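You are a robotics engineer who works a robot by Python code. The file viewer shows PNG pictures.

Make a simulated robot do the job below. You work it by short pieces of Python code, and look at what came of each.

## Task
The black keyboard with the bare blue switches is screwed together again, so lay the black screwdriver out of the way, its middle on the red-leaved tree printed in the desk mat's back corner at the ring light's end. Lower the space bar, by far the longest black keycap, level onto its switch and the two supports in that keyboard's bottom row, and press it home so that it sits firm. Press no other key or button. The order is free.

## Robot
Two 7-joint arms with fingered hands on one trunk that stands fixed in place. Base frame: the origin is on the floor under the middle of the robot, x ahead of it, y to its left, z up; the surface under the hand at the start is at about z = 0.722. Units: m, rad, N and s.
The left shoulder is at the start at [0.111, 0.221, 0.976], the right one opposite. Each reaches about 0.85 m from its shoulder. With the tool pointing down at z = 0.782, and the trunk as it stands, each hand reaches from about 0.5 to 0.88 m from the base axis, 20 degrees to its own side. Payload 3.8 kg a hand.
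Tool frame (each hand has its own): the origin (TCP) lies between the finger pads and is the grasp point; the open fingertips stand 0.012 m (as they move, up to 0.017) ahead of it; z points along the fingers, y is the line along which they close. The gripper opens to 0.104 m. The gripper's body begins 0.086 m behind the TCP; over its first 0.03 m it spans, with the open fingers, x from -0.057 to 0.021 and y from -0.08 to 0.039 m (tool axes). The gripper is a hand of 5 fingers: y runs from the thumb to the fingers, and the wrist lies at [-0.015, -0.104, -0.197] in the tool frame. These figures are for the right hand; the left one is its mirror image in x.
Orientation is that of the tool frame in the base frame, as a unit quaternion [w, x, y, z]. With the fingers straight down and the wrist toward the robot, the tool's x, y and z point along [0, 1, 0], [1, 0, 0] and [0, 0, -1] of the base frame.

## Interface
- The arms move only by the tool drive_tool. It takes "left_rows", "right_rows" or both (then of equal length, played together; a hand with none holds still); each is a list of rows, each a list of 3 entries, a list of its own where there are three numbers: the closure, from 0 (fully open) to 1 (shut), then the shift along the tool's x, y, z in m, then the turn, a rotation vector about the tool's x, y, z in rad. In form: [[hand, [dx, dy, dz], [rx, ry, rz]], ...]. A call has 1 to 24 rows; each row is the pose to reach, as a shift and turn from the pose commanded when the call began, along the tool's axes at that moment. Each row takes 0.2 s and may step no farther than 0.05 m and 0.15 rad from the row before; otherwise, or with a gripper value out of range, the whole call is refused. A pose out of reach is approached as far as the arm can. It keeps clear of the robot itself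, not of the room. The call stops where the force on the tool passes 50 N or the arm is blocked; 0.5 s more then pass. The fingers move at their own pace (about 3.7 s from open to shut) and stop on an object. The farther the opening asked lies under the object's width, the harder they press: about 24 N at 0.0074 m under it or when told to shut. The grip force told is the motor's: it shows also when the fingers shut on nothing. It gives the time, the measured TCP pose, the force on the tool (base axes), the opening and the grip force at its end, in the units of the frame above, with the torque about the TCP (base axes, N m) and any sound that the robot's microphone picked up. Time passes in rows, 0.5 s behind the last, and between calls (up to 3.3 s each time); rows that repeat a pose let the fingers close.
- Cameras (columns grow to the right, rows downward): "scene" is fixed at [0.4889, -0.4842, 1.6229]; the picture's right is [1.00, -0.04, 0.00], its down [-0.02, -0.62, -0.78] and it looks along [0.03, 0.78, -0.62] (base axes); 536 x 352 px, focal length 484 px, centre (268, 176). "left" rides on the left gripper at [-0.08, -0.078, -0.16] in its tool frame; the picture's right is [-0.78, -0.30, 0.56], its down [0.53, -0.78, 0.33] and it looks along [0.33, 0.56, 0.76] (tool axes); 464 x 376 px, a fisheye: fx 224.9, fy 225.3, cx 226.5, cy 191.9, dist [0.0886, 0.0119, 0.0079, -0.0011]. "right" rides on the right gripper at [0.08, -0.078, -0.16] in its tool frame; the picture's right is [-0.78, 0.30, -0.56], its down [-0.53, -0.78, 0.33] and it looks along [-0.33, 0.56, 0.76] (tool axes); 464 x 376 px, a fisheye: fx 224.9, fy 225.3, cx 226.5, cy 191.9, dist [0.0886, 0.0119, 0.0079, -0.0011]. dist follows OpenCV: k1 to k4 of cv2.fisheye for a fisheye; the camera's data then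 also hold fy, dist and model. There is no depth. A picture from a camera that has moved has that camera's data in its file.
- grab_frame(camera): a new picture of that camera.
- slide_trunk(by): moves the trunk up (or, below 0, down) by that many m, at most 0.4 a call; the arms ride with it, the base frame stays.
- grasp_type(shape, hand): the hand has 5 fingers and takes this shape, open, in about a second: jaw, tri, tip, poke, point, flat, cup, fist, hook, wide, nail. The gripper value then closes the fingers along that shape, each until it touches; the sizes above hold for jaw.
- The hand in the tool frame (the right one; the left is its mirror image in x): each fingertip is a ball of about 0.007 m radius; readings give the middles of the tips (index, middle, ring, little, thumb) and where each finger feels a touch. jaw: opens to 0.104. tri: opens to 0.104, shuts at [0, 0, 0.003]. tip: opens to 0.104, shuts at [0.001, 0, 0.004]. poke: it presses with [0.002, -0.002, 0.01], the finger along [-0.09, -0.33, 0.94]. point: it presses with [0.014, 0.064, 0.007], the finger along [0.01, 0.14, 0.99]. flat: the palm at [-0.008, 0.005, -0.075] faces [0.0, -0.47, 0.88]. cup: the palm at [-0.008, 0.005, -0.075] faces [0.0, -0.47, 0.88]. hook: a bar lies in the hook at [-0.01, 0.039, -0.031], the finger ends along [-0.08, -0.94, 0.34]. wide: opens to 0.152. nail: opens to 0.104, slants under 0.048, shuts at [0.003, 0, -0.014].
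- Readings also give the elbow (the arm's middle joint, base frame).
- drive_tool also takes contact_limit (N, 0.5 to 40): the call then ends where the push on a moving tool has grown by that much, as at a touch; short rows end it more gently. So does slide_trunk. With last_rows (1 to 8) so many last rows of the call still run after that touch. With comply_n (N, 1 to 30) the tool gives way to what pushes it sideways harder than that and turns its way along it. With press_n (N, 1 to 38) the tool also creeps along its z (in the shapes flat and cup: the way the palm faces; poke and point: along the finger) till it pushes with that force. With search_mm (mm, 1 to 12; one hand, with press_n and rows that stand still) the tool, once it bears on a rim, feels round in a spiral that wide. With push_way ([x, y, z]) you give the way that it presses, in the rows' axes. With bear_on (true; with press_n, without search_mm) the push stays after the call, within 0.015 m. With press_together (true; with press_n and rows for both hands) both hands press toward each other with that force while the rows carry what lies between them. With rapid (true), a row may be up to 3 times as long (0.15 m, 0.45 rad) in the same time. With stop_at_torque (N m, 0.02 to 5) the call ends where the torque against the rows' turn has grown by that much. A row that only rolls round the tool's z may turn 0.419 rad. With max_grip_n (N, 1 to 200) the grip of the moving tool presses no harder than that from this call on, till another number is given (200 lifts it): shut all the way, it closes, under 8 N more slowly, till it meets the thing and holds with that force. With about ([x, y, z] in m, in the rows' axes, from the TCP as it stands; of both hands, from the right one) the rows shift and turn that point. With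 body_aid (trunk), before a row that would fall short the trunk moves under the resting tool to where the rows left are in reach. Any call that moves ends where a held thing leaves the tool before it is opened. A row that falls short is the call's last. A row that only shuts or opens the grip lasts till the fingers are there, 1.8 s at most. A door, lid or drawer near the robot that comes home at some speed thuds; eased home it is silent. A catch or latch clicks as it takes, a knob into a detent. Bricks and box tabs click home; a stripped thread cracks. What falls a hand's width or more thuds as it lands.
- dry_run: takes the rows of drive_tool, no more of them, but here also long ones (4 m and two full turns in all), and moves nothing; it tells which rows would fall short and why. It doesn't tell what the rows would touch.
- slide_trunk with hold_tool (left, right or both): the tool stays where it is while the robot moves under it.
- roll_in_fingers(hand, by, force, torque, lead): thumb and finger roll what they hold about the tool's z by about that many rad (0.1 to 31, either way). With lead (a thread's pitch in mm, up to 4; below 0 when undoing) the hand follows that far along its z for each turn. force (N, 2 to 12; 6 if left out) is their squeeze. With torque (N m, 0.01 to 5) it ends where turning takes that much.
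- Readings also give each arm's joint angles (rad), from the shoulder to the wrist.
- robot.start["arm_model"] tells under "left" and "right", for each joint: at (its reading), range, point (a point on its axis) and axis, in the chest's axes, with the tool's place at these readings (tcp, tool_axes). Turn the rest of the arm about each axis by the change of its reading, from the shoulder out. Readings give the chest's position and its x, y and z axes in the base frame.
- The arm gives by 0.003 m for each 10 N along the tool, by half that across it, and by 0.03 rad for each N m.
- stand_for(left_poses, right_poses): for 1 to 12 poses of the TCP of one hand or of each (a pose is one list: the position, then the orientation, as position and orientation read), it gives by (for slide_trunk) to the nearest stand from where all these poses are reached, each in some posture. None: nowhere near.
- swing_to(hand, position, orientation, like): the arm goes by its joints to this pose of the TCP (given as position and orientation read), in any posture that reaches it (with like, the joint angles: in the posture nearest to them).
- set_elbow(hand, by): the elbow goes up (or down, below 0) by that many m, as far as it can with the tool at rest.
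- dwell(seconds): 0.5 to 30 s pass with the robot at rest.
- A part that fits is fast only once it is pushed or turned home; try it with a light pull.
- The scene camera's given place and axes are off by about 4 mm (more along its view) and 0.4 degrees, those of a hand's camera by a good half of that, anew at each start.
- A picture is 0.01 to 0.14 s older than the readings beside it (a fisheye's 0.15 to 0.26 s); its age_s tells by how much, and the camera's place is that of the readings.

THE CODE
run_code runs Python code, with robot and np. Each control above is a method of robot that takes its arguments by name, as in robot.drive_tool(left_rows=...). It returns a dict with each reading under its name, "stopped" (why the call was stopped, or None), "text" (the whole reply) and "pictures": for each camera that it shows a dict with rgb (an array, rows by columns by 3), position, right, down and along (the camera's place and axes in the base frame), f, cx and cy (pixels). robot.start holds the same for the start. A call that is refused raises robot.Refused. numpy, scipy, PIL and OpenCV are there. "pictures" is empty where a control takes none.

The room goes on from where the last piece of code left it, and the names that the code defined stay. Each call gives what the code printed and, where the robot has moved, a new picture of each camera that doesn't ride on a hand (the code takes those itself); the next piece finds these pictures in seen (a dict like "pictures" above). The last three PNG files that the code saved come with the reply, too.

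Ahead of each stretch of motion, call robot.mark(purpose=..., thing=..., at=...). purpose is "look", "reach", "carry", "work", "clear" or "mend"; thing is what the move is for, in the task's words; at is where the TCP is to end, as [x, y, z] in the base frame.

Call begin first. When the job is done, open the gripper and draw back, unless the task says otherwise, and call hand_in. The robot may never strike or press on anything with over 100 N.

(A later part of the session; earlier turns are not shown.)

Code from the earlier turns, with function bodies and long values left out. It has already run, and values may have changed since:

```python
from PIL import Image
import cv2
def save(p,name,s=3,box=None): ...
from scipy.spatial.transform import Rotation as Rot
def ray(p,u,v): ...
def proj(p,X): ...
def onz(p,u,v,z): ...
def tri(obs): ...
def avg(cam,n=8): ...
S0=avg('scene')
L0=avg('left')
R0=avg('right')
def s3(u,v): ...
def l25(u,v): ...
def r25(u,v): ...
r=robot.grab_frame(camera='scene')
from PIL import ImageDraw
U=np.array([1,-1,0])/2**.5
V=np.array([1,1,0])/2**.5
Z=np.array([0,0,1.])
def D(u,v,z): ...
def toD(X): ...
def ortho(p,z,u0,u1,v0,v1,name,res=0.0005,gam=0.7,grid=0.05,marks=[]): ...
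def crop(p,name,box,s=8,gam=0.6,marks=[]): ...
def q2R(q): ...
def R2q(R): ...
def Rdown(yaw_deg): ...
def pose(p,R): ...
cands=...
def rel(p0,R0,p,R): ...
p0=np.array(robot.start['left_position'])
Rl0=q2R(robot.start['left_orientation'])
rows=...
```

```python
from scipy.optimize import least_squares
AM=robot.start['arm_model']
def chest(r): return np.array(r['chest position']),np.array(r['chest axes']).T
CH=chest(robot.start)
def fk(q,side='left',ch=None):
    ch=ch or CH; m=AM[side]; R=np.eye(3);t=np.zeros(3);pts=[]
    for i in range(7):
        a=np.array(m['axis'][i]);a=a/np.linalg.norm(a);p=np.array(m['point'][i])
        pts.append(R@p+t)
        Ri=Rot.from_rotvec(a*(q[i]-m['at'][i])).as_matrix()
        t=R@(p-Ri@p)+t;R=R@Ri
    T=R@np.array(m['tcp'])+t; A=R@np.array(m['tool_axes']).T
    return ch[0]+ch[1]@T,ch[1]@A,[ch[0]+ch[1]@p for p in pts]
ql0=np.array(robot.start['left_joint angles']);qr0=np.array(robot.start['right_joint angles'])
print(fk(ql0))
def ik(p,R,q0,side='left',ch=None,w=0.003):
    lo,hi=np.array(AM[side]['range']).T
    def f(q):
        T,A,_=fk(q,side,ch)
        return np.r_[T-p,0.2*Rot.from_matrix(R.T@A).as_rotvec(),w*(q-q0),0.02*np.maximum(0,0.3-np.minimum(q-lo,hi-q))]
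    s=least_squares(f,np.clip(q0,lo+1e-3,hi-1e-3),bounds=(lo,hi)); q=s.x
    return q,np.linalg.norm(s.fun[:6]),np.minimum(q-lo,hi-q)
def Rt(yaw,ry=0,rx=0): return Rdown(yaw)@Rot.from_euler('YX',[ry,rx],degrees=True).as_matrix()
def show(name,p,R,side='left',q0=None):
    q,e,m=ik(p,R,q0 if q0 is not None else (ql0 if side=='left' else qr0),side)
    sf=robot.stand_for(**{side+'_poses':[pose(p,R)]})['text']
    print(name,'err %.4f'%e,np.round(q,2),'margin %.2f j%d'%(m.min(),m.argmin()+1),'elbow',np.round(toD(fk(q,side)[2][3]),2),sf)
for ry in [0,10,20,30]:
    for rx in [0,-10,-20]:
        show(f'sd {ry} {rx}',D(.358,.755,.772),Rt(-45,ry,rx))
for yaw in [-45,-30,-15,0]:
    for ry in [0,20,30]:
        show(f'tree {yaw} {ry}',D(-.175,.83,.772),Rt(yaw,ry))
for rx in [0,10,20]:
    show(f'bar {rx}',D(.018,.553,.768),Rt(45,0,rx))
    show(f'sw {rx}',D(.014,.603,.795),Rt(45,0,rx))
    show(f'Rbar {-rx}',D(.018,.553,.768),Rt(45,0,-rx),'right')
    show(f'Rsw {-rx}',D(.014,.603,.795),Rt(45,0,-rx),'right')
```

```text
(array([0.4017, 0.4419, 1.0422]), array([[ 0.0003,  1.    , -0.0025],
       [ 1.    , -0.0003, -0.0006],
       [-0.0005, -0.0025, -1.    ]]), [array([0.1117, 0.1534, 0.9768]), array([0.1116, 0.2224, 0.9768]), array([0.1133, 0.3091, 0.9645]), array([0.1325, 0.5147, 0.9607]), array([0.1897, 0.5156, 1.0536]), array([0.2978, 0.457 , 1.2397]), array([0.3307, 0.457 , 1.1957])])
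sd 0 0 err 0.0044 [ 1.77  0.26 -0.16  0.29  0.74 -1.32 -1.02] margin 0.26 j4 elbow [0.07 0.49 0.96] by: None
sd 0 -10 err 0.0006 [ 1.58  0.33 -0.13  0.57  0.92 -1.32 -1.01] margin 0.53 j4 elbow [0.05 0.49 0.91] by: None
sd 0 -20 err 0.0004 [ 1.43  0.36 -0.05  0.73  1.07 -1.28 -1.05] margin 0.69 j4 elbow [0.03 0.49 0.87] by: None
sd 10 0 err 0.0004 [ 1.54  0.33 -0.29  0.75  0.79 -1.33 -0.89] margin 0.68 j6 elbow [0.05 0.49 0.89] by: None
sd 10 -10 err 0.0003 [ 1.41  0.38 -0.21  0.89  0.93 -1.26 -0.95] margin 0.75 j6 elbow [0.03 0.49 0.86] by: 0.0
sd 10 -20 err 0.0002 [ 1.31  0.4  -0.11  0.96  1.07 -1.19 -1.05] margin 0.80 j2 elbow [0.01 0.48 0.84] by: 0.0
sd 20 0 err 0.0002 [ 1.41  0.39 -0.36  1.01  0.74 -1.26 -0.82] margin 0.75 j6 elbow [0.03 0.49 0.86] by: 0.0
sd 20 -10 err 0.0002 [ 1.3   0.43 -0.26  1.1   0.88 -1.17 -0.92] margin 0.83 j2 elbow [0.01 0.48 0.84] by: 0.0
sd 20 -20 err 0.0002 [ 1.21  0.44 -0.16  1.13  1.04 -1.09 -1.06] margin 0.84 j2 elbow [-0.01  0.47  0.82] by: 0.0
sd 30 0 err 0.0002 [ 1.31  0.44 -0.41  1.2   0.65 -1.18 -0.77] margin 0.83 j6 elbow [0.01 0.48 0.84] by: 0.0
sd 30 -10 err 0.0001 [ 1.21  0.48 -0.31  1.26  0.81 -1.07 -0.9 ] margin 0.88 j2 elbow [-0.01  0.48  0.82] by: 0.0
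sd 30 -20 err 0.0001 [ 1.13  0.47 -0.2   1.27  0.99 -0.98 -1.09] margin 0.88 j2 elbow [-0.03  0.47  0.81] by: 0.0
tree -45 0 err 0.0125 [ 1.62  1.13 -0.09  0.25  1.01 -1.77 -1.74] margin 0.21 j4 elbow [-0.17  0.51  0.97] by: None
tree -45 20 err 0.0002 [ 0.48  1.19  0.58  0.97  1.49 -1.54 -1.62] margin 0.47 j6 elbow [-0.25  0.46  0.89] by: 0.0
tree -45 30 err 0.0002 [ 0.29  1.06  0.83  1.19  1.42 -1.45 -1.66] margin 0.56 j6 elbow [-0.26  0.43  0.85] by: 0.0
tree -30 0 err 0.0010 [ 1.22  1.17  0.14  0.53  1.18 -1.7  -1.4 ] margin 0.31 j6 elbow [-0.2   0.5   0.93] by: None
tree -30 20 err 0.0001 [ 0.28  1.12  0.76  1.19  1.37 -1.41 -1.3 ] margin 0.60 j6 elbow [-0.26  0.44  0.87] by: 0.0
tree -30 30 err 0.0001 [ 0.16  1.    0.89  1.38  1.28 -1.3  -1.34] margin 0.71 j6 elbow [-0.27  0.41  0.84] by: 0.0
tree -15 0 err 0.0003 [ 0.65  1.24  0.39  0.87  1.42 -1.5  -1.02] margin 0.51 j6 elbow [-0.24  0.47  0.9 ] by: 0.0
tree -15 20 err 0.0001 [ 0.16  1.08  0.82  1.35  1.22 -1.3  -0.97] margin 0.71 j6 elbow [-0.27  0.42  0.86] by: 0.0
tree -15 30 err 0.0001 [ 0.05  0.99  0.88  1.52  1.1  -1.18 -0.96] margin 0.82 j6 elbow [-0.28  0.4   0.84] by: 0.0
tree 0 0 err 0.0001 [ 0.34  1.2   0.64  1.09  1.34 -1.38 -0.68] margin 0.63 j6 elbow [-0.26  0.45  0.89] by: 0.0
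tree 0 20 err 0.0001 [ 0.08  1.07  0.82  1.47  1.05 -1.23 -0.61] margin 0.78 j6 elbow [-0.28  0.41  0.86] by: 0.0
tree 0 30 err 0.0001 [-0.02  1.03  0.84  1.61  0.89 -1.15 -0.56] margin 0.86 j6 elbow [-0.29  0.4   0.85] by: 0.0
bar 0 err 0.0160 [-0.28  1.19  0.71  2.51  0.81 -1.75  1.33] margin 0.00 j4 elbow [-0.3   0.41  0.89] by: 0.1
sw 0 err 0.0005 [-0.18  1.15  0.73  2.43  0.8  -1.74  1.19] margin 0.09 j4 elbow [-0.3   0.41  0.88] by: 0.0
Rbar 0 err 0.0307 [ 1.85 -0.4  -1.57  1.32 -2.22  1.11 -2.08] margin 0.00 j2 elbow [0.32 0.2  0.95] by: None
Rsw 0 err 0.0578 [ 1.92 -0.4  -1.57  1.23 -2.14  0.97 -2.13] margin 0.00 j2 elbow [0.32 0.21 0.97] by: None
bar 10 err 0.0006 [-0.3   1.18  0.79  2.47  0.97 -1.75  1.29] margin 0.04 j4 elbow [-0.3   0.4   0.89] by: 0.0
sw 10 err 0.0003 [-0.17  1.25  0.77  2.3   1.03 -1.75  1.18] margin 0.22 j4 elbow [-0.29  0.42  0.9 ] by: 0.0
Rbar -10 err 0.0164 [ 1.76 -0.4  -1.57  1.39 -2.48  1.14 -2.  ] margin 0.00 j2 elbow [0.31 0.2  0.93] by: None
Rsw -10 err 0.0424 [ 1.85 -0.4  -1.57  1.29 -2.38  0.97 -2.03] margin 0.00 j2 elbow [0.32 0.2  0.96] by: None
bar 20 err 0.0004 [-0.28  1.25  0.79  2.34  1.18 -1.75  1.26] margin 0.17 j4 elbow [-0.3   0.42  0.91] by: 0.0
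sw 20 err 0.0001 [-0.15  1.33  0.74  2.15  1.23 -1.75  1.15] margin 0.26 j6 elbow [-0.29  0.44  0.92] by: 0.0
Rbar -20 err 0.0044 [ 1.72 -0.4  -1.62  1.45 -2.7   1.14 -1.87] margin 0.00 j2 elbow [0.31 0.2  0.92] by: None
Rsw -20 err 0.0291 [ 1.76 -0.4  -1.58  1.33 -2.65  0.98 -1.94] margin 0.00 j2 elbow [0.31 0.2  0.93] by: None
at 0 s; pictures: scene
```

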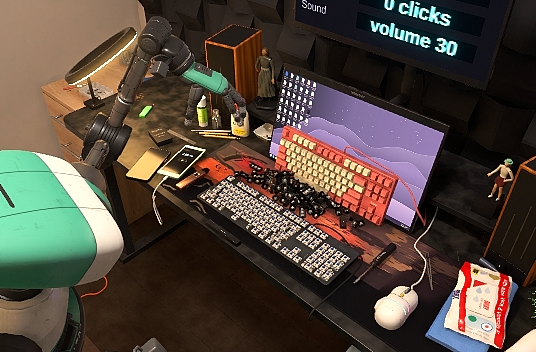

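```python
def layout():
    K=[]
    def row(r,ws,x0=0,blk=0):
        x=x0
        for w in ws:
            if w<0: x-=w; continue
            K.append((x+w/2,r,blk)); x+=w
    row(0,[1.25]*3+[6.25]+[1.25]*4); row(1,[2.25]+[1]*10+[2.75]); row(2,[1.75]+[1]*11+[2.25]); row(3,[1.5]+[1]*12+[1.5]); row(4,[1]*13+[2])
    row(5,[1,-1,1,1,1,1,-.5,1,1,1,1,-.5,1,1,1,1])
    for r in (0,3,4,5): row(r,[1]*3,15,1)
    row(1,[1],16,1)
    row(4,[1]*4,18,2)
    for r in (1,2,3): row(r,[1]*3,18,2)
    row(0,[2,1],18,2); K.append((21.5,.5,2));K.append((21.5,2.5,2))
    return np.array(K)
KL=layout(); print(len(KL))
def kb_local(g=(.25,.5,.25),pitch=.01905):
    x=KL[:,0]-6.875+np.where(KL[:,2]==1,g[0],0)+np.where(KL[:,2]==2,g[1],0); y=KL[:,1]+np.where(KL[:,1]==5,g[2],0)
    return np.stack([x*pitch,y*pitch,0*x],1)
RD=np.stack([U,V,Z],1)
def kb_world(k,loc=None):
    if loc is None: loc=kb_local(k[6:9],k[9])
    return (Rot.from_rotvec(k[3:6]).apply(loc)+k[:3])@RD.T
from scipy import ndimage as ndi
def blobs(p,th=12,sig=0.7,rad=2):
    im=np.asarray(p['rgb'],float); b=im[...,2]-im[...,0]; g=ndi.gaussian_filter(b,sig)
    mx=(g==ndi.maximum_filter(g,2*rad+1))&(g>th); out=[]
    for v,u in zip(*np.nonzero(mx)):
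        if min(u,v)<rad+2 or v>=b.shape[0]-rad-2 or u>=b.shape[1]-rad-2: continue
        w=np.clip(b[v-rad:v+rad+1,u-rad:u+rad+1]-0.25*g[v,u],0,None); yy,xx=np.mgrid[-rad:rad+1,-rad:rad+1]
        out.append((u+(w*xx).sum()/w.sum(),v+(w*yy).sum()/w.sum()))
    return np.array(out)
k0=np.array([.0135,.604,.779,0.08,0,0,.25,.5,.25,.01905])
def match(p,k,B,tol=3):
    q=proj(p,kb_world(k)); d=np.linalg.norm(q[:,None]-B[None],axis=2); j=d.argmin(1); ok=d.min(1)<tol
    return np.nonzero(ok)[0],B[j[ok]]
BL=blobs(L0);BS=blobs(S0,th=-3,sig=.5,rad=1)
k=k0.copy()
for it in range(4):
    ms=[(p,)+match(p,k,B,t) for p,B,t in [(L0,BL,3.5),(S0,BS,2.5)]]
    f=lambda k:np.concatenate([(proj(p,kb_world(k)[i])-b).ravel() for p,i,b in ms])
    s=least_squares(f,k,loss='soft_l1',f_scale=.5,x_scale=[.001]*3+[.01]*3+[.05]*3+[.0001]);k=s.x
    print([len(m[1]) for m in ms],k,np.std(s.fun),k[9]*1000)
crop(L0,'a.png',(230,95,365,315),5,marks=list(kb_world(k)))
crop(S0,'b.png',(190,165,365,290),7,marks=list(kb_world(k)))
for n,uv in {'ringbase':(282,312),'monBL':(805,476),'monBR':(1230,700),'glue':(722,410),'dish':(795,415),'redBL':(823,512),'redBR':(1135,676)}.items(): print(n,toD(onz(*s3(*uv),.757)))
print('monTR',[toD(tri([s3(1345,380),l25(447,80)])[0])], 'scrTR',toD(tri([s3(1333,401),l25(457,96)])[0]))
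o,d=ray(*s3(853,190)); 
for v in (.87,.9,.93): print(toD(o+d*(v-o@V)/(d@V)))
```

```text
104
code6:32: RuntimeWarning: invalid value encountered in scalar divide
  out.append((u+(w*xx).sum()/w.sum(),v+(w*yy).sum()/w.sum()))
[103, 0] [ 0.0163  0.6063  0.7685  0.0124 -0.0018 -0.0054  0.2487  0.4916  0.2653
  0.0194] 0.10244711855375371 19.412462942412656
[103, 0] [ 0.0163  0.6063  0.7685  0.0124 -0.0018 -0.0054  0.2487  0.4916  0.2653
  0.0194] 0.10244711855375371 19.412462942412656
[103, 0] [ 0.0163  0.6063  0.7685  0.0124 -0.0018 -0.0054  0.2487  0.4916  0.2653
  0.0194] 0.10244711855375371 19.412462942412656
[103, 0] [ 0.0163  0.6063  0.7685  0.0124 -0.0018 -0.0054  0.2487  0.4916  0.2653
  0.0194] 0.10244711855375371 19.412462942412656
ringbase [-0.7834  0.6777  0.757 ]
monBL [-0.1109  0.8603  0.757 ]
monBR [0.3627 0.8723 0.757 ]
glue [-0.2564  0.8866  0.757 ]
dish [-0.1929  0.9328  0.757 ]
redBL [-0.058   0.8292  0.757 ]
redBR [0.289  0.8425 0.757 ]
monTR [array([0.3636, 0.9331, 1.0398])] scrTR [0.3592 0.9326 1.0211]
[-0.0639  0.87    1.0782]
[-0.09    0.9     1.0594]
[-0.116   0.93    1.0405]
at 0 s; pictures: a.png, b.png
```

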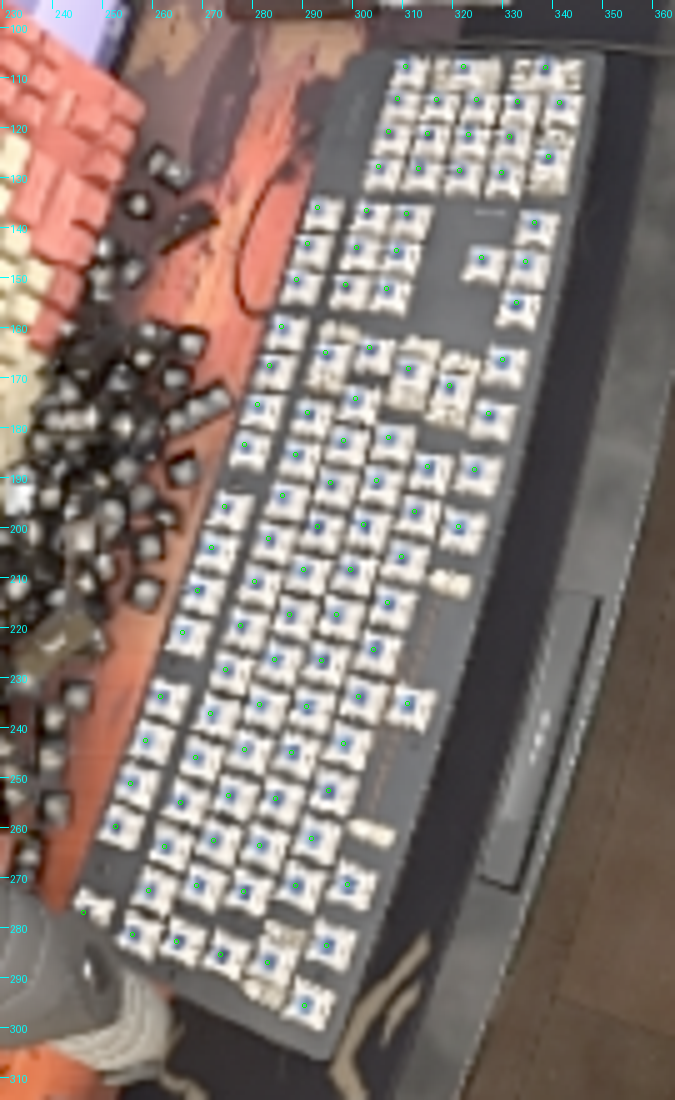

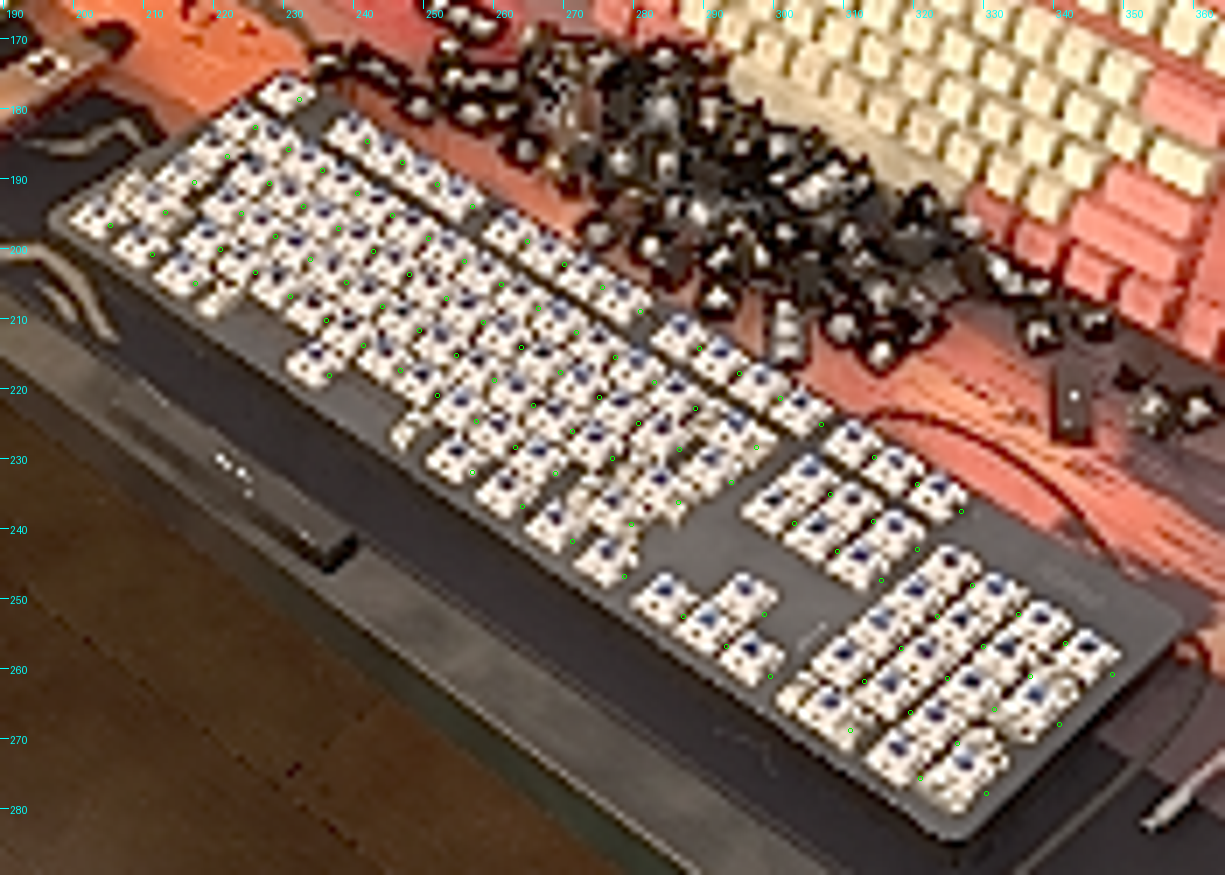

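```python
def blobs(p,th=12,sig=0.7,rad=2,off=0):
    im=np.asarray(p['rgb'],float); b=im[...,2]-im[...,0]+off; g=ndi.gaussian_filter(b,sig)
    mx=(g==ndi.maximum_filter(g,2*rad+1))&(g>th); out=[]
    for v,u in zip(*np.nonzero(mx)):
        if min(u,v)<rad+2 or v>=b.shape[0]-rad-2 or u>=b.shape[1]-rad-2: continue
        w=np.clip(b[v-rad:v+rad+1,u-rad:u+rad+1]-0.25*g[v,u],0,None); yy,xx=np.mgrid[-rad:rad+1,-rad:rad+1]
        if w.sum()>0: out.append((u+(w*xx).sum()/w.sum(),v+(w*yy).sum()/w.sum()))
    return np.array(out)
def camR(p): 
    M=np.stack([p['right'],p['down'],p['along']],1); u,_,vt=np.linalg.svd(M); return u@vt
def adj(p,c):
    R=camR(p); q=dict(p); q['position']=np.array(p['position'])+R@c[:3]; R2=R@Rot.from_rotvec(c[3:6]).as_matrix()
    q['right'],q['down'],q['along']=R2.T; return q
BS=blobs(S0,th=8,sig=.5,rad=1,off=12)
iL,bL=match(L0,k,BL,1)
full=lambda x:np.r_[x[:6],.25,.5,.25,.01905]
s=least_squares(lambda x:(proj(L0,kb_world(full(x))[iL])-bL).ravel(),k[:6],x_scale=[.001]*3+[.01]*3); k1=full(s.x); print(k1,np.std(s.fun))
iS,bS=match(S0,k1,BS,2.5); print(len(iS))
def f(x):
    W=kb_world(full(x))
    return np.r_[(proj(adj(L0,x[6:12]),W[iL])-bL).ravel()/.2,(proj(adj(S0,x[12:18]),W[iS])-bS).ravel()/.3,x[6:9]/.0022,x[9:12]/.004,x[12:15]/[.004,.004,.007],x[15:18]/.007]
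s=least_squares(f,np.r_[k1[:6],np.zeros(12)],x_scale=.002,loss='soft_l1',f_scale=2);x=s.x;print(x.reshape(3,6),np.std(s.fun))
kk=full(x);cL=x[6:12];cS=x[12:18];Sa=adj(S0,cS);La=adj(L0,cL)
for n,a,b in [('tip',(353.3,282.3),(331.5,94.6)),('neck',(372.5,264.5),(305,95)),('butt',(393,245),(275.3,96)),('printcorner',(377.5,289.3),(324.5,83.7)),('matcorner',(233,139.8),(183,306.7)),('mark',(218,166.3),(228.5,307))]:
    X,r=tri([(Sa,)+a,(La,)+b]);print(n,toD(X),r)
ortho(Sa,0.757,-0.33,0.0,0.64,0.95,'a.png',0.0004,grid=.02)
ortho(Sa,0.765,.26,0.47,0.6,0.88,'b.png',0.0004,grid=.02)
ortho(La,0.765,.26,0.47,0.6,0.88,'c.png',0.0004,grid=.02)
```

```text
[ 0.0156  0.604   0.7765  0.0157 -0.0007 -0.005   0.25    0.5     0.25
  0.0191] 0.10568353105032115
80
[[ 0.0159  0.6038  0.7771  0.0144 -0.0021 -0.0041]
 [-0.0005 -0.0001 -0.0005  0.0003  0.0008 -0.0017]
 [ 0.0001  0.0022  0.0027 -0.0015  0.0021  0.0015]] 0.5299034337556158
tip [0.3562 0.6402 0.7638] [0. 0.]
neck [0.3588 0.7115 0.7637] [0.0012 0.0012]
butt [0.3608 0.7987 0.7635] [0.0001 0.0001]
printcorner [0.403  0.6683 0.7538] [0.0003 0.0003]
matcorner [-0.2556  0.8583  0.7527] [0.0002 0.0002]
mark [-0.1909  0.7344  0.7503] [0.0002 0.0002]
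at 0 s; pictures: a.png, b.png, c.png
```

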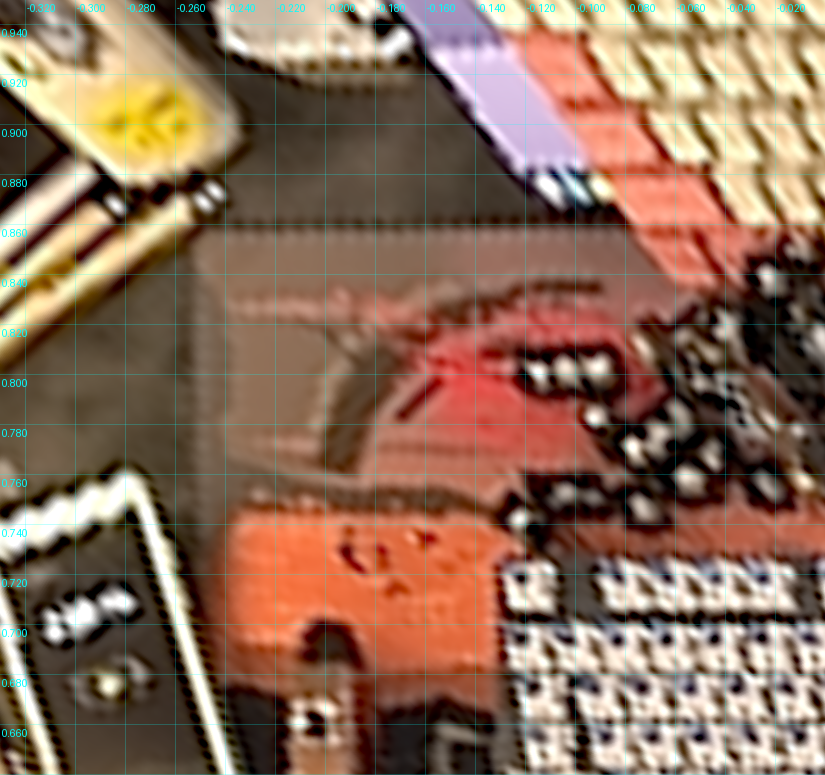

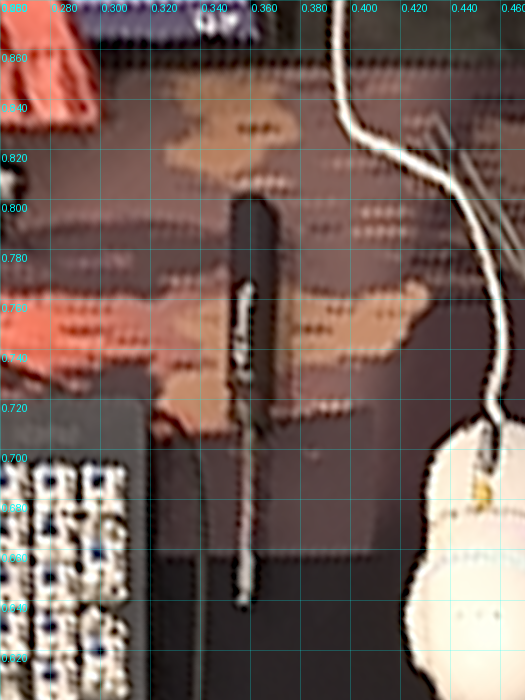

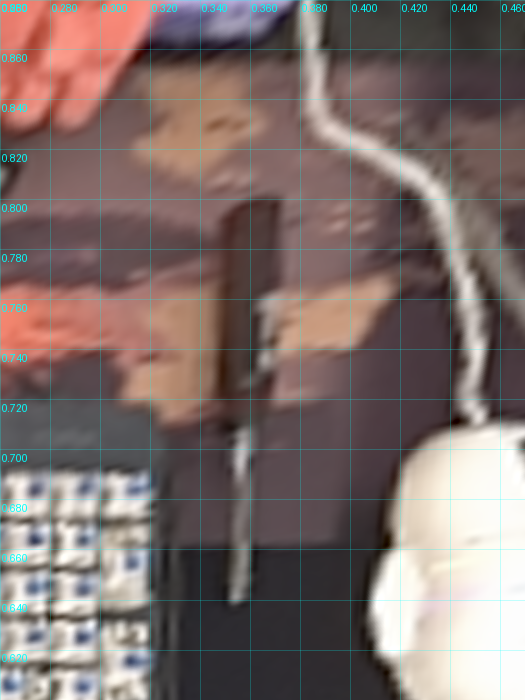

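```python
from scipy.interpolate import PchipInterpolator
last=robot.start
def cur(side='left'): return np.array(last[side+'_position']),q2R(last[side+'_orientation'])
def plan(wps,c,side='left',n=None,vmax=.04,wmax=.12,start=None):
    p0,R0=start or cur(side)
    Y=np.array([np.zeros(6)]+[np.r_[R0.T@(np.array(p)-p0),Rot.from_matrix(R0.T@R).as_rotvec()] for p,R in wps])
    d=np.diff(Y,axis=0); seg=np.maximum(np.linalg.norm(d[:,:3],axis=1)/vmax,np.linalg.norm(d[:,3:],axis=1)/wmax)+1e-6
    s=np.r_[0,np.cumsum(seg)]; F=PchipInterpolator(s,Y)
    n=n or int(min(24,max(2,np.ceil(s[-1]*1.35+1))))
    t=(np.arange(n)+.5)/n; w=np.minimum(1,np.minimum(t,1-t)/.25); ss=np.cumsum(w)/w.sum()*s[-1]
    return [[float(c),list(map(float,y[:3])),list(map(float,y[3:]))] for y in F(ss)]
def rep(r,side='left'):
    global last; last=r
    R=q2R(r[side+'_orientation'])
    print('t',r['time'],'stopped',r['stopped'],'| uvz',toD(r[side+'_position']),'F',r[side+'_contact_force'],'w',r[side+'_gripper_width'],'g',r[side+'_grip_force'])
    for l in r['text'].split('\n'):
        if not l.startswith(('right_' if side=='left' else 'left_','time',side+'_position',side+'_gripper_width',side+'_grip_force',side+'_contact_force:')): print('   ',l)
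    return r
def drive(rows,side='left',**kw): return rep(robot.drive_tool(**{side+'_rows':rows},**kw),side)
Rsd=Rt(-46.7,15,0)
pg=D(.3595,.748,.767)
pre=pg-Rsd[:,2]*.06
rows=plan([(D(.25,.69,.915),Rt(-35,13,0)),(pre,Rsd)],.58)
print(len(rows),robot.dry_run(left_rows=rows)['text'])
p0,R0_=cur()
print(robot.dry_run(left_rows=rows+[[.58]+rel(p0,R0_,pg,Rsd)])['text'])
```

```text
17 every row is in reach
left fingertips at the last pose, as now bent (base frame): [[0.808, 0.218, 0.82], [0.82, 0.229, 0.824], [0.832, 0.238, 0.832], [0.837, 0.247, 0.854], [0.731, 0.307, 0.823]]
every row is in reach
left fingertips at the last pose, as now bent (base frame): [[0.819, 0.229, 0.762], [0.832, 0.239, 0.766], [0.844, 0.249, 0.774], [0.849, 0.258, 0.796], [0.743, 0.318, 0.765]]
at 0 s; pictures: scene
```

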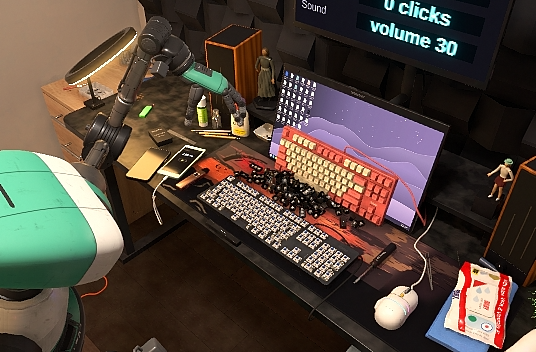

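```python
robot.mark(purpose='reach',thing='black screwdriver',at=pg.tolist())
rep(robot.grasp_type(shape='tri',hand='left'))
rows=plan([(D(.25,.69,.915),Rt(-35,13,0)),(pre,Rsd)],.58)
r=drive(rows)
print(toD(pre),Rot.from_matrix(Rsd.T@cur()[1]).as_rotvec())
L1=avg('left');rL1=last
crop(L1,'a.png',(0,0,464,376),2.5,gam=.8)
```

```text
t 0.9 stopped None | uvz [-0.0273  0.5961  1.0428] F [-0.1, 0.3, -0.1] w 0.1018 g 0.1
    left_orientation: [0.0, 0.707, 0.707, -0.001]
    left_torque: [-0.01, 0.02, -0.01]
    left_shape: tri
    left_fingertips: [[-0.0091, 0.0579, 0.003], [0.0088, 0.0587, 0.0046], [0.0252, -0.0069, -0.0512], [0.0367, -0.0086, -0.0554], [-0.0002, -0.0591, 0.002]]
    left_joint angles: [0.497, 1.429, 0.885, 1.948, 1.59, -1.957, 0.288]
    left_elbow: [0.1339, 0.5141, 0.9595]
    trunk travel left (down, up): [-0.081, 0.376]
    chest position: [0.0746, 0.0012, 0.9908]
    chest axes: [[0.9334, 0.0, -0.3588], [0.0, 1.0, 0.0], [0.3588, 0.0, 0.9334]]
t 5.7 stopped None | uvz [0.3585 0.7319 0.8257] F [-0.3, 0.4, 0.6] w 0.0439 g 0.1
    left_orientation: [-0.048, 0.922, 0.365, 0.123]
    left_torque: [-0.03, 0.03, 0.02]
    left_shape: tri
    left_fingertips: [[-0.0087, 0.0286, 0.0039], [0.0093, 0.0285, 0.0041], [0.0251, -0.0072, -0.055], [0.0358, -0.0089, -0.0625], [0.0001, -0.0288, 0.0032]]
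    left_joint angles: [-0.829, 2.513, 0.97, 1.012, 2.234, -0.764, -0.747]
    left_elbow: [0.3507, 0.3734, 1.05]
    left joints allow a turn about the tool's z of: [0.175, -0.349]
    trunk travel left (down, up): [-0.081, 0.376]
    chest position: [0.0747, 0.0012, 0.9908]
    chest axes: [[0.9334, 0.0, -0.3589], [0.0, 1.0, 0.0], [0.3589, 0.0, 0.9334]]
[0.359  0.7325 0.825 ] [-0.0018  0.0029  0.0016]
at 6 s; pictures: scene, a.png
```

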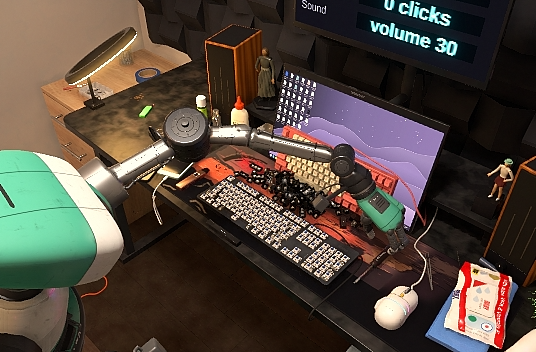

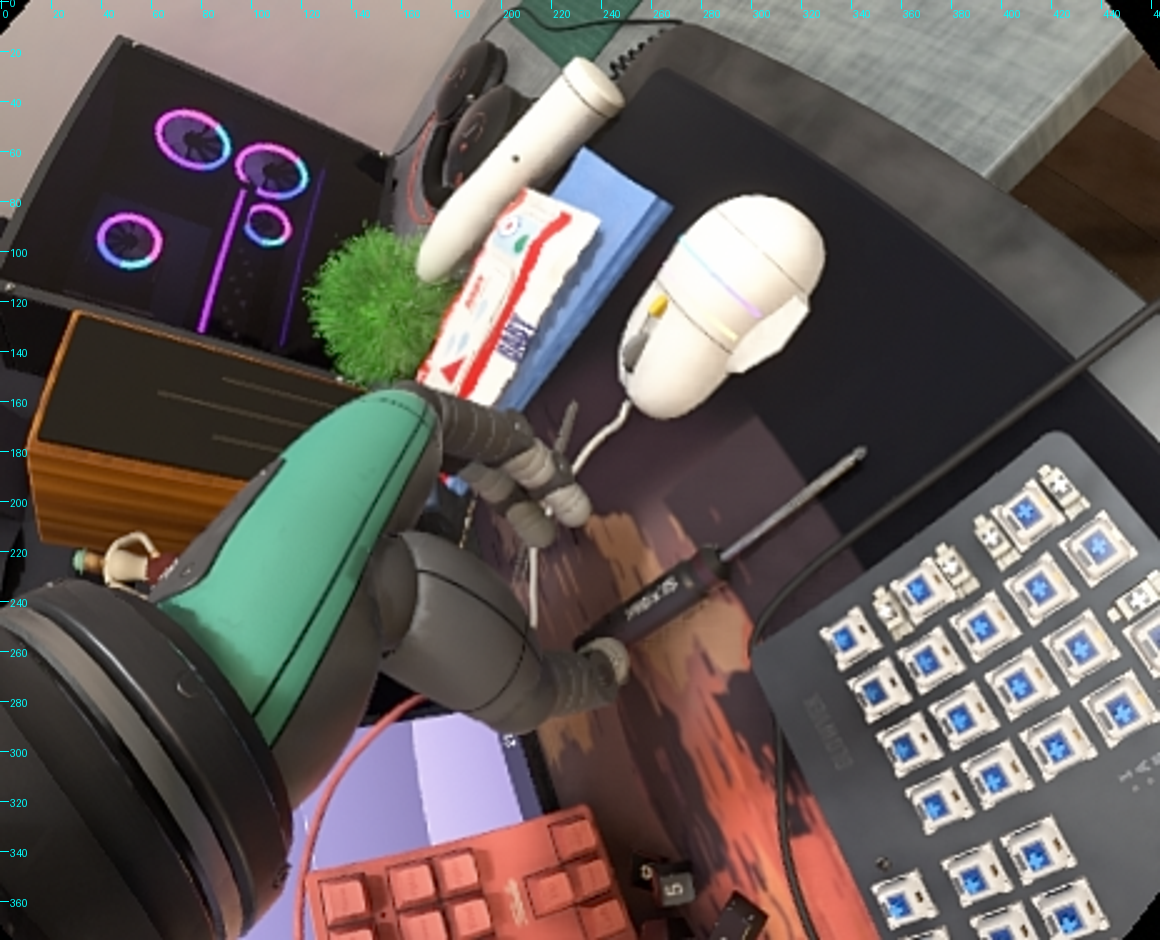

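```python
def stems(p,kx,c=None):
    q=adj(p,c) if c is not None else p
    W=kb_world(kx); px=proj(q,W); im=np.asarray(p['rgb'],float); b=im[...,2]-im[...,0]; I=[];B=[]
    for i,(u,v) in enumerate(px):
        dist=np.linalg.norm(W[i]-q['position']); rad=int(np.ceil(.0052/dist*p['f']*1.1))
        ok=True
        for it in range(3):
            ui,vi=int(round(u)),int(round(v))
            if ui<rad+1 or vi<rad+1 or ui>=b.shape[1]-rad-1 or vi>=b.shape[0]-rad-1: ok=False;break
            w=np.clip(b[vi-rad:vi+rad+1,ui-rad:ui+rad+1]-15,0,50); yy,xx=np.mgrid[-rad:rad+1,-rad:rad+1]
            if w.sum()<20: ok=False;break
            u=ui+(w*xx).sum()/w.sum(); v=vi+(w*yy).sum()/w.sum()
        if ok and w.sum()/50>.3*(.005/dist*p['f'])**2: I.append(i);B.append((u,v))
    return np.array(I,int),np.array(B)
views=[(L0,iL,bL),(L1,)+stems(L1,kk,cL)]
print(len(views[1][1]))
def bundle(views,x0=None):
    n=len(views)
    def f(x):
        W=kb_world(full(x)); r=[(proj(adj(S0,x[12:18]),W[iS])-bS).ravel()/.4,x[6:9]/.0022,x[9:12]/.004,x[12:15]/[.004,.004,.007],x[15:18]/.007]
        for j,(p,i,b) in enumerate(views):
            e=x[18+6*j:24+6*j]; r+=[(proj(adj(p,x[6:12]+e),W[i])-b).ravel()/.3,e[:3]/.0005,e[3:]/.0015]
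        return np.concatenate(r)
    s=least_squares(f,np.r_[kk[:6],cL,cS,np.zeros(6*n)],x_scale=.002,loss='soft_l1',f_scale=2); print(s.x.reshape(-1,6),np.std(s.fun)); return s.x
x=bundle(views);kk=full(x);cL=x[6:12];cS=x[12:18];Sa=adj(S0,cS);La=adj(L0,cL+x[18:24]);L1a=adj(L1,cL+x[24:30])
for n,a,b,c in [('tip',(353.3,282.3),(331.5,94.6),(346,180)),('neck',(372.5,264.5),(305,95),(288.5,222.5)),('printcorner',(377.5,289.3),(324.5,83.7),(299.5,160))]:
    X,r=tri([(Sa,)+a,(La,)+b,(L1a,)+c]);print(n,toD(X),r)
ortho(L1a,0.763,.26,0.47,0.6,0.88,'c.png',0.0003,grid=.02,marks=[toD(pg)])
p0,R0_=cur()
Rtree=Rt(-33,15,0)
print(robot.dry_run(left_rows=[[.58]+rel(p0,R0_,p,R) for p,R in [(pg,Rsd),(D(.34,.72,.86),Rsd),(D(.1,.69,.88),Rt(-40,15)),(D(-.15,.76,.87),Rtree),(D(-.18,.82,.81),Rtree),(D(-.18,.82,.767),Rtree)]])['text'])
```

```text
19
[[ 0.0163  0.6014  0.7766  0.0113 -0.0021 -0.0057]
 [ 0.0007 -0.0001 -0.0011 -0.0005  0.003  -0.0009]
 [-0.0005  0.0019  0.0019 -0.0033  0.0017  0.004 ]
 [ 0.0001 -0.0001  0.      0.0005  0.0005  0.0001]
 [-0.      0.0001 -0.0001 -0.0006 -0.0001 -0.0002]] 0.37087628713933174
tip [0.3567 0.6372 0.7631] [0. 0. 0.]
neck [0.3597 0.708  0.7631] [0.0014 0.0011 0.0008]
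printcorner [0.4054 0.6634 0.7563] [0.0012 0.0039 0.0046]
every row is in reach
left fingertips at the last pose, as now bent (base frame): [[0.472, 0.684, 0.76], [0.482, 0.699, 0.765], [0.452, 0.718, 0.826], [0.455, 0.727, 0.836], [0.428, 0.723, 0.764]]
at 6 s; pictures: scene, c.png
```

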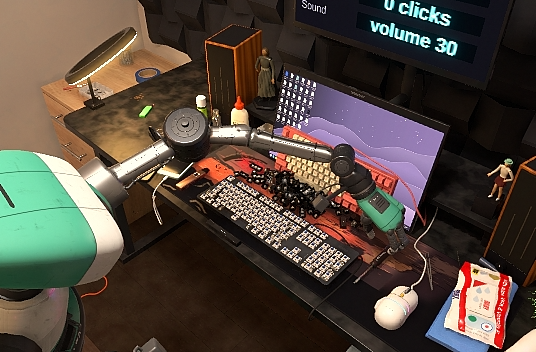

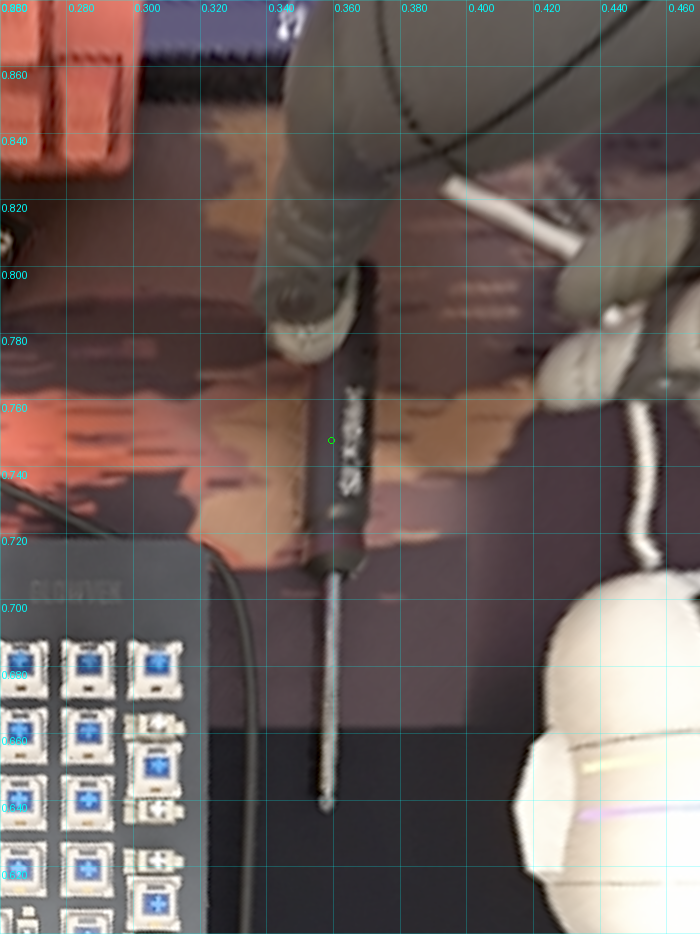

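```python
Rsd=Rt(-46.8,12,0); pg=D(.3615,.747,.7675)
rows=plan([(pg,Rsd)],.68,n=8)
print(robot.dry_run(left_rows=rows)['text'])
robot.mark(purpose='reach',thing='black screwdriver',at=pg.tolist())
r=drive(rows,contact_limit=5)
def still(c,n): return [[float(c),[0,0,0],[0,0,0]] for i in range(n)]
if np.linalg.norm(cur()[0]-pg)<.004:
    r=drive(still(1,2),max_grip_n=9)
L2=avg('left',4)
crop(L2,'a.png',(130,100,400,340),4,gam=.7)
```

```text
every row is in reach
left fingertips at the last pose, as now bent (base frame): [[0.798, 0.246, 0.761], [0.811, 0.258, 0.764], [0.789, 0.286, 0.825], [0.794, 0.294, 0.835], [0.765, 0.294, 0.764]]
t 8.8 stopped None | uvz [0.3614 0.7479 0.7665] F [0.6, 0.0, 1.8] w 0.0327 g 0.0
    left_orientation: [-0.038, 0.925, 0.366, 0.095]
    left_torque: [0.0, -0.01, 0.0]
    left_shape: tri
    left_fingertips: [[-0.0091, 0.0227, 0.0036], [0.0094, 0.0241, 0.0043], [0.0251, -0.0072, -0.055], [0.0366, -0.008, -0.0623], [0.0001, -0.0252, 0.0038]]
    left_touch: [[-0.0129, 0.0235, 0.0123], -, -, -, -]
    left_joint angles: [-1.03, 2.564, 1.096, 0.813, 2.274, -0.796, -0.873]
    left_elbow: [0.3693, 0.3583, 1.0113]
    left joints allow a turn about the tool's z of: [0.0, -0.349]
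    trunk travel left (down, up): [-0.081, 0.376]
    chest position: [0.0746, 0.0011, 0.9907]
    chest axes: [[0.9334, 0.0001, -0.359], [0.0, 1.0, 0.0002], [0.359, -0.0001, 0.9334]]
t 10.8 stopped None | uvz [0.3615 0.7478 0.7662] F [-0.4, -0.6, 2.8] w 0.0151 g 9.3
    left_orientation: [-0.038, 0.925, 0.366, 0.095]
    left_mean force: [0.48, -0.43, 2.19]
    left_torque: [-0.02, -0.01, -0.01]
    left_shape: tri
    left_fingertips: [[-0.0088, 0.0122, 0.0045], [0.0096, 0.0132, 0.0036], [0.0247, -0.0067, -0.0623], [0.0359, -0.0078, -0.0669], [-0.0002, -0.0168, 0.0023]]
    left_touch: [[-0.0102, 0.0101, 0.0064], [0.008, 0.0085, 0.005], -, -, [0.0001, -0.011, 0.0035]]
    left_joint angles: [-1.03, 2.564, 1.096, 0.813, 2.274, -0.796, -0.873]
    left_elbow: [0.3693, 0.3583, 1.0113]
    left joints allow a turn about the tool's z of: [0.0, -0.349]
    trunk travel left (down, up): [-0.081, 0.376]
    chest position: [0.0747, 0.001, 0.9906]
    chest axes: [[0.9333, 0.0, -0.3591], [0.0, 1.0, 0.0002], [0.3591, -0.0002, 0.9333]]
at 11 s; pictures: scene, a.png
```

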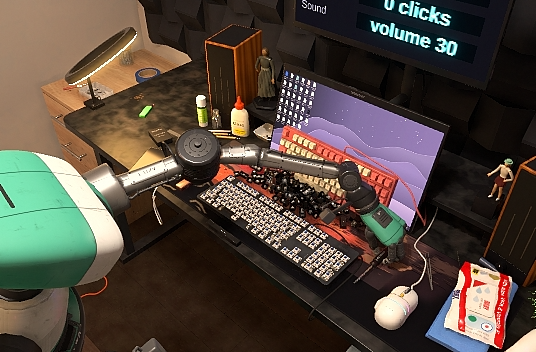

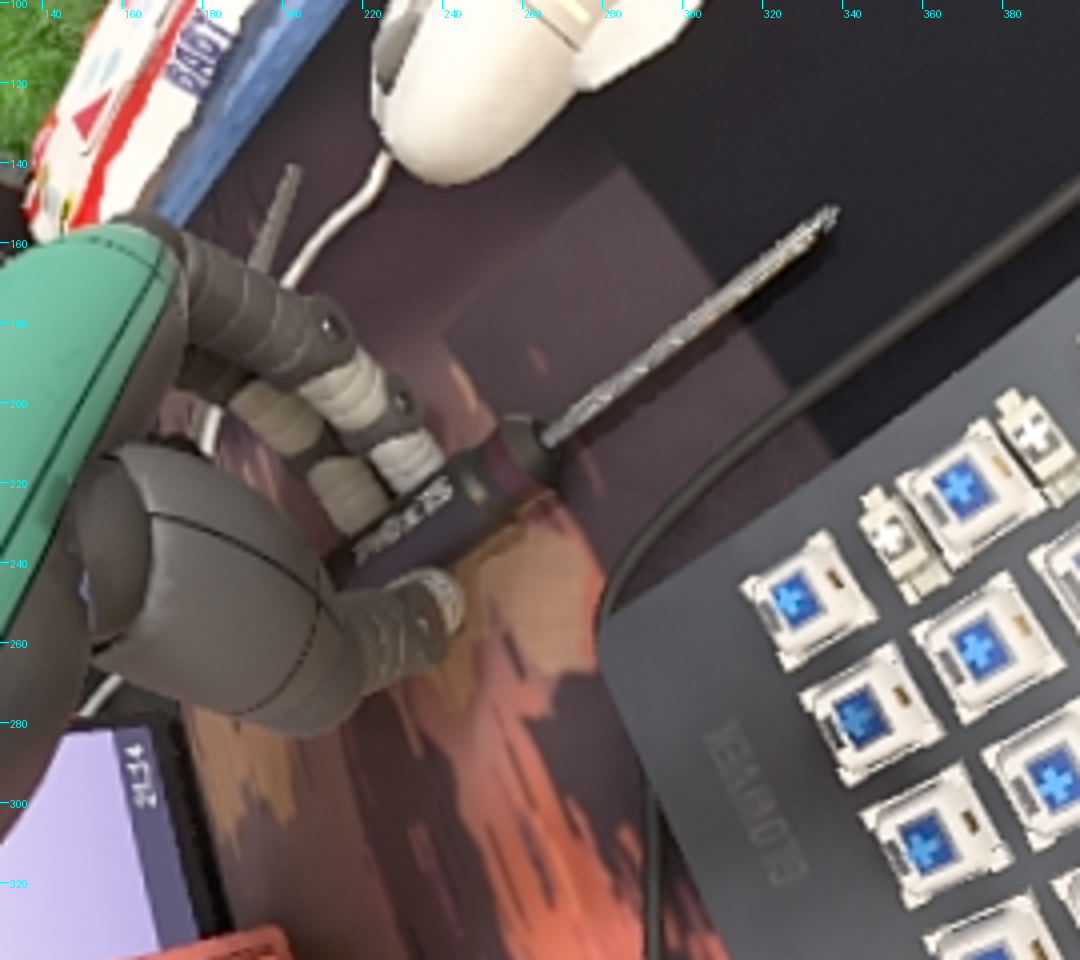

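```python
rL2=last
Rtree=Rt(-33,12,0); pt=D(-.173,.829,.7665)
wp=[(D(.355,.738,.83),Rsd),(D(.25,.71,.87),Rt(-44,12)),(D(-.05,.72,.87),Rt(-36,12)),(D(-.16,.785,.85),Rtree),(pt+D(0,-.003,.035),Rtree)]
rows=plan(wp,1,n=24)
print(np.linalg.norm(np.diff([r_[1] for r_ in rows],axis=0),axis=1).max())
t=robot.dry_run(left_rows=rows)['text'];print(t)
if t.startswith('every'):
    robot.mark(purpose='carry',thing='black screwdriver',at=pt.tolist())
    r=drive(rows)
    L3=avg('left');rL3=last
    crop(L3,'a.png',(0,0,464,376),2.5,gam=.8)
    ortho(adj(L3,cL),0.753,-0.33,0.0,0.64,0.95,'b.png',0.0004,grid=.02)
```

```text
0.04498865317191561
every row is in reach
left fingertips at the last pose, as now bent (base frame): [[0.467, 0.691, 0.796], [0.477, 0.706, 0.8], [0.461, 0.718, 0.868], [0.465, 0.727, 0.875], [0.446, 0.715, 0.799]]
t 16.0 stopped None | uvz [-0.1742  0.8241  0.8024] F [-0.7, 0.4, -0.1] w 0.015 g 9.2
    left_orientation: [-0.051, 0.875, 0.473, 0.092]
    left_torque: [0.02, -0.03, -0.01]
    left_shape: tri
    left_fingertips: [[-0.0088, 0.0122, 0.0045], [0.0096, 0.0132, 0.0036], [0.025, -0.0038, -0.0665], [0.0363, -0.0048, -0.0714], [-0.0002, -0.0168, 0.0023]]
    left_touch: [[-0.0095, 0.0076, 0.0043], [0.008, 0.008, 0.005], -, -, [-0.0001, -0.0108, 0.0026]]
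    left_joint angles: [-0.173, 1.456, 0.801, 0.981, 1.908, -1.349, -1.347]
    left_elbow: [0.1244, 0.5133, 0.9574]
    left joints allow a turn about the tool's z of: [0.524, -3.84]
    trunk travel left (down, up): [-0.081, 0.376]
    chest position: [0.0747, 0.0018, 0.9891]
    chest axes: [[0.9327, 0.0, -0.3606], [0.0, 1.0, -0.0001], [0.3606, 0.0001, 0.9327]]
at 16 s; pictures: scene, a.png, b.png
```

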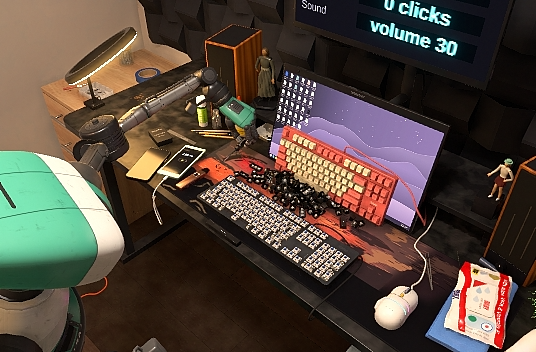

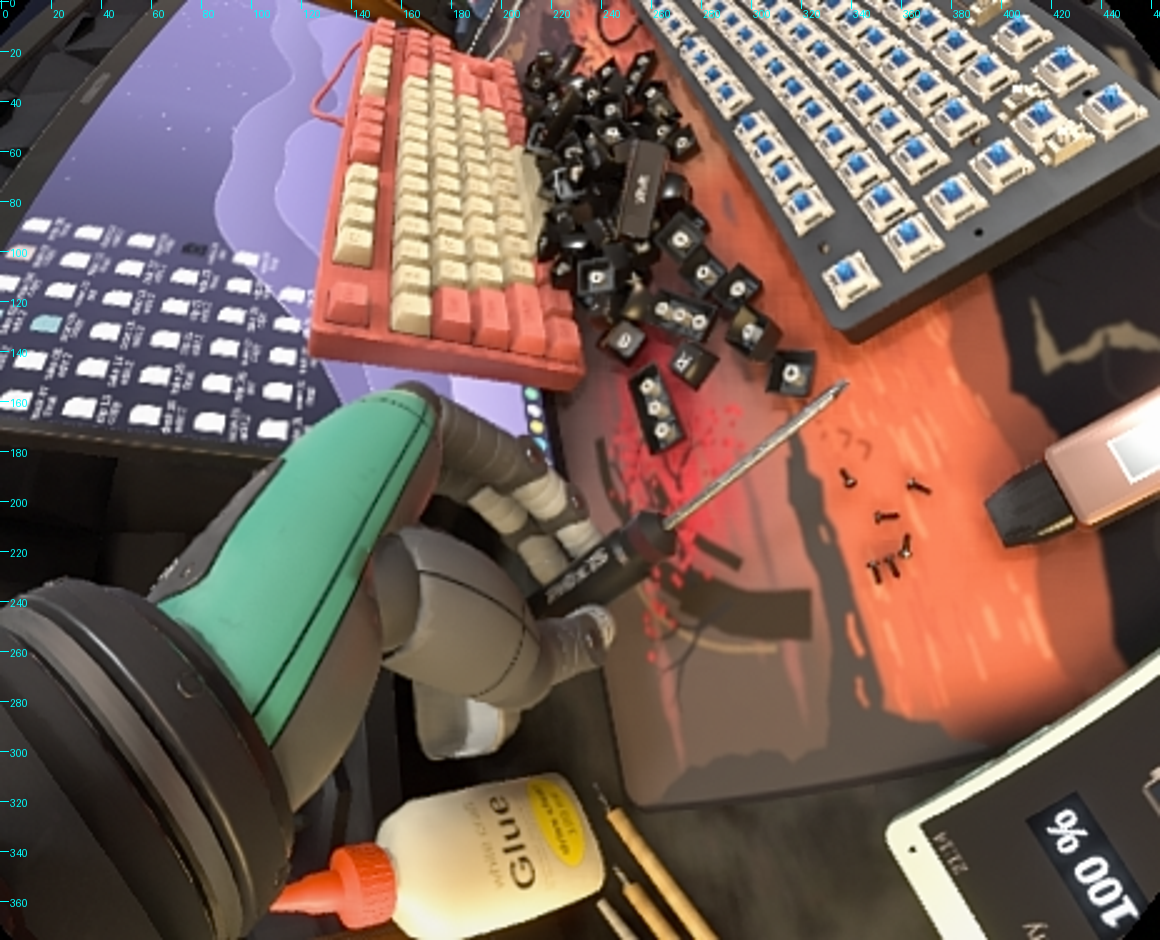

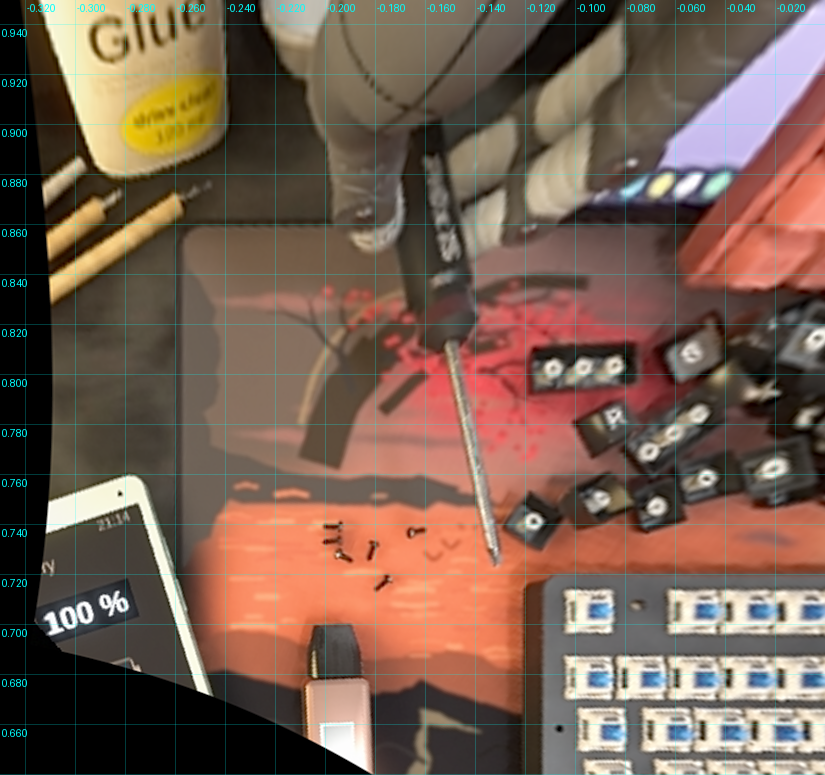

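```python
pt=D(-.165,.833,.7662)
robot.mark(purpose='carry',thing='black screwdriver',at=pt.tolist())
r=drive(plan([(pt+D(0,0,.012),Rtree),(pt,Rtree)],1,n=8),contact_limit=2.5)
L4=avg('left');rL4=last
crop(L4,'a.png',(130,60,420,376),3.5,gam=.8)
ortho(adj(L4,cL),0.762,-0.33,0.0,0.64,0.95,'b.png',0.0004,grid=.02)
```

```text
t 18.8 stopped stopped in row 8 (left hand): the force on the tool changed by as much as was asked; the commanded pose now lies on the row's line, as far along as the tool got | uvz [-0.1633  0.834   0.7679] F [-0.1, -0.1, 1.7] w 0.0126 g 9.0
    left_orientation: [-0.051, 0.872, 0.478, 0.093]
    left_torque: [-0.01, -0.02, 0.03]
    left_shape: tri
    left_fingertips: [[-0.009, 0.0124, 0.0039], [0.0088, 0.0116, 0.004], [0.025, -0.0038, -0.0665], [0.0363, -0.0048, -0.0714], [-0.0002, -0.0168, 0.0023]]
    left_touch: [[-0.0092, 0.009, 0.0066], [0.0087, 0.0075, 0.0052], -, -, [0.0004, -0.0124, 0.0033]]
    left_joint angles: [-0.209, 1.504, 0.641, 0.948, 2.066, -1.216, -1.405]
    left_elbow: [0.1295, 0.5149, 0.9596]
    left joints allow a turn about the tool's z of: [0.349, -3.665]
    trunk travel left (down, up): [-0.08, 0.377]
    chest position: [0.0745, 0.0016, 0.9891]
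    chest axes: [[0.9328, 0.0001, -0.3604], [0.0, 1.0, 0.0001], [0.3604, -0.0001, 0.9328]]
    stopped in row 8 (left hand): the force on the tool changed by as much as was asked; the commanded pose now lies on the row's line, as far along as the tool got
at 19 s; pictures: scene, a.png, b.png
```

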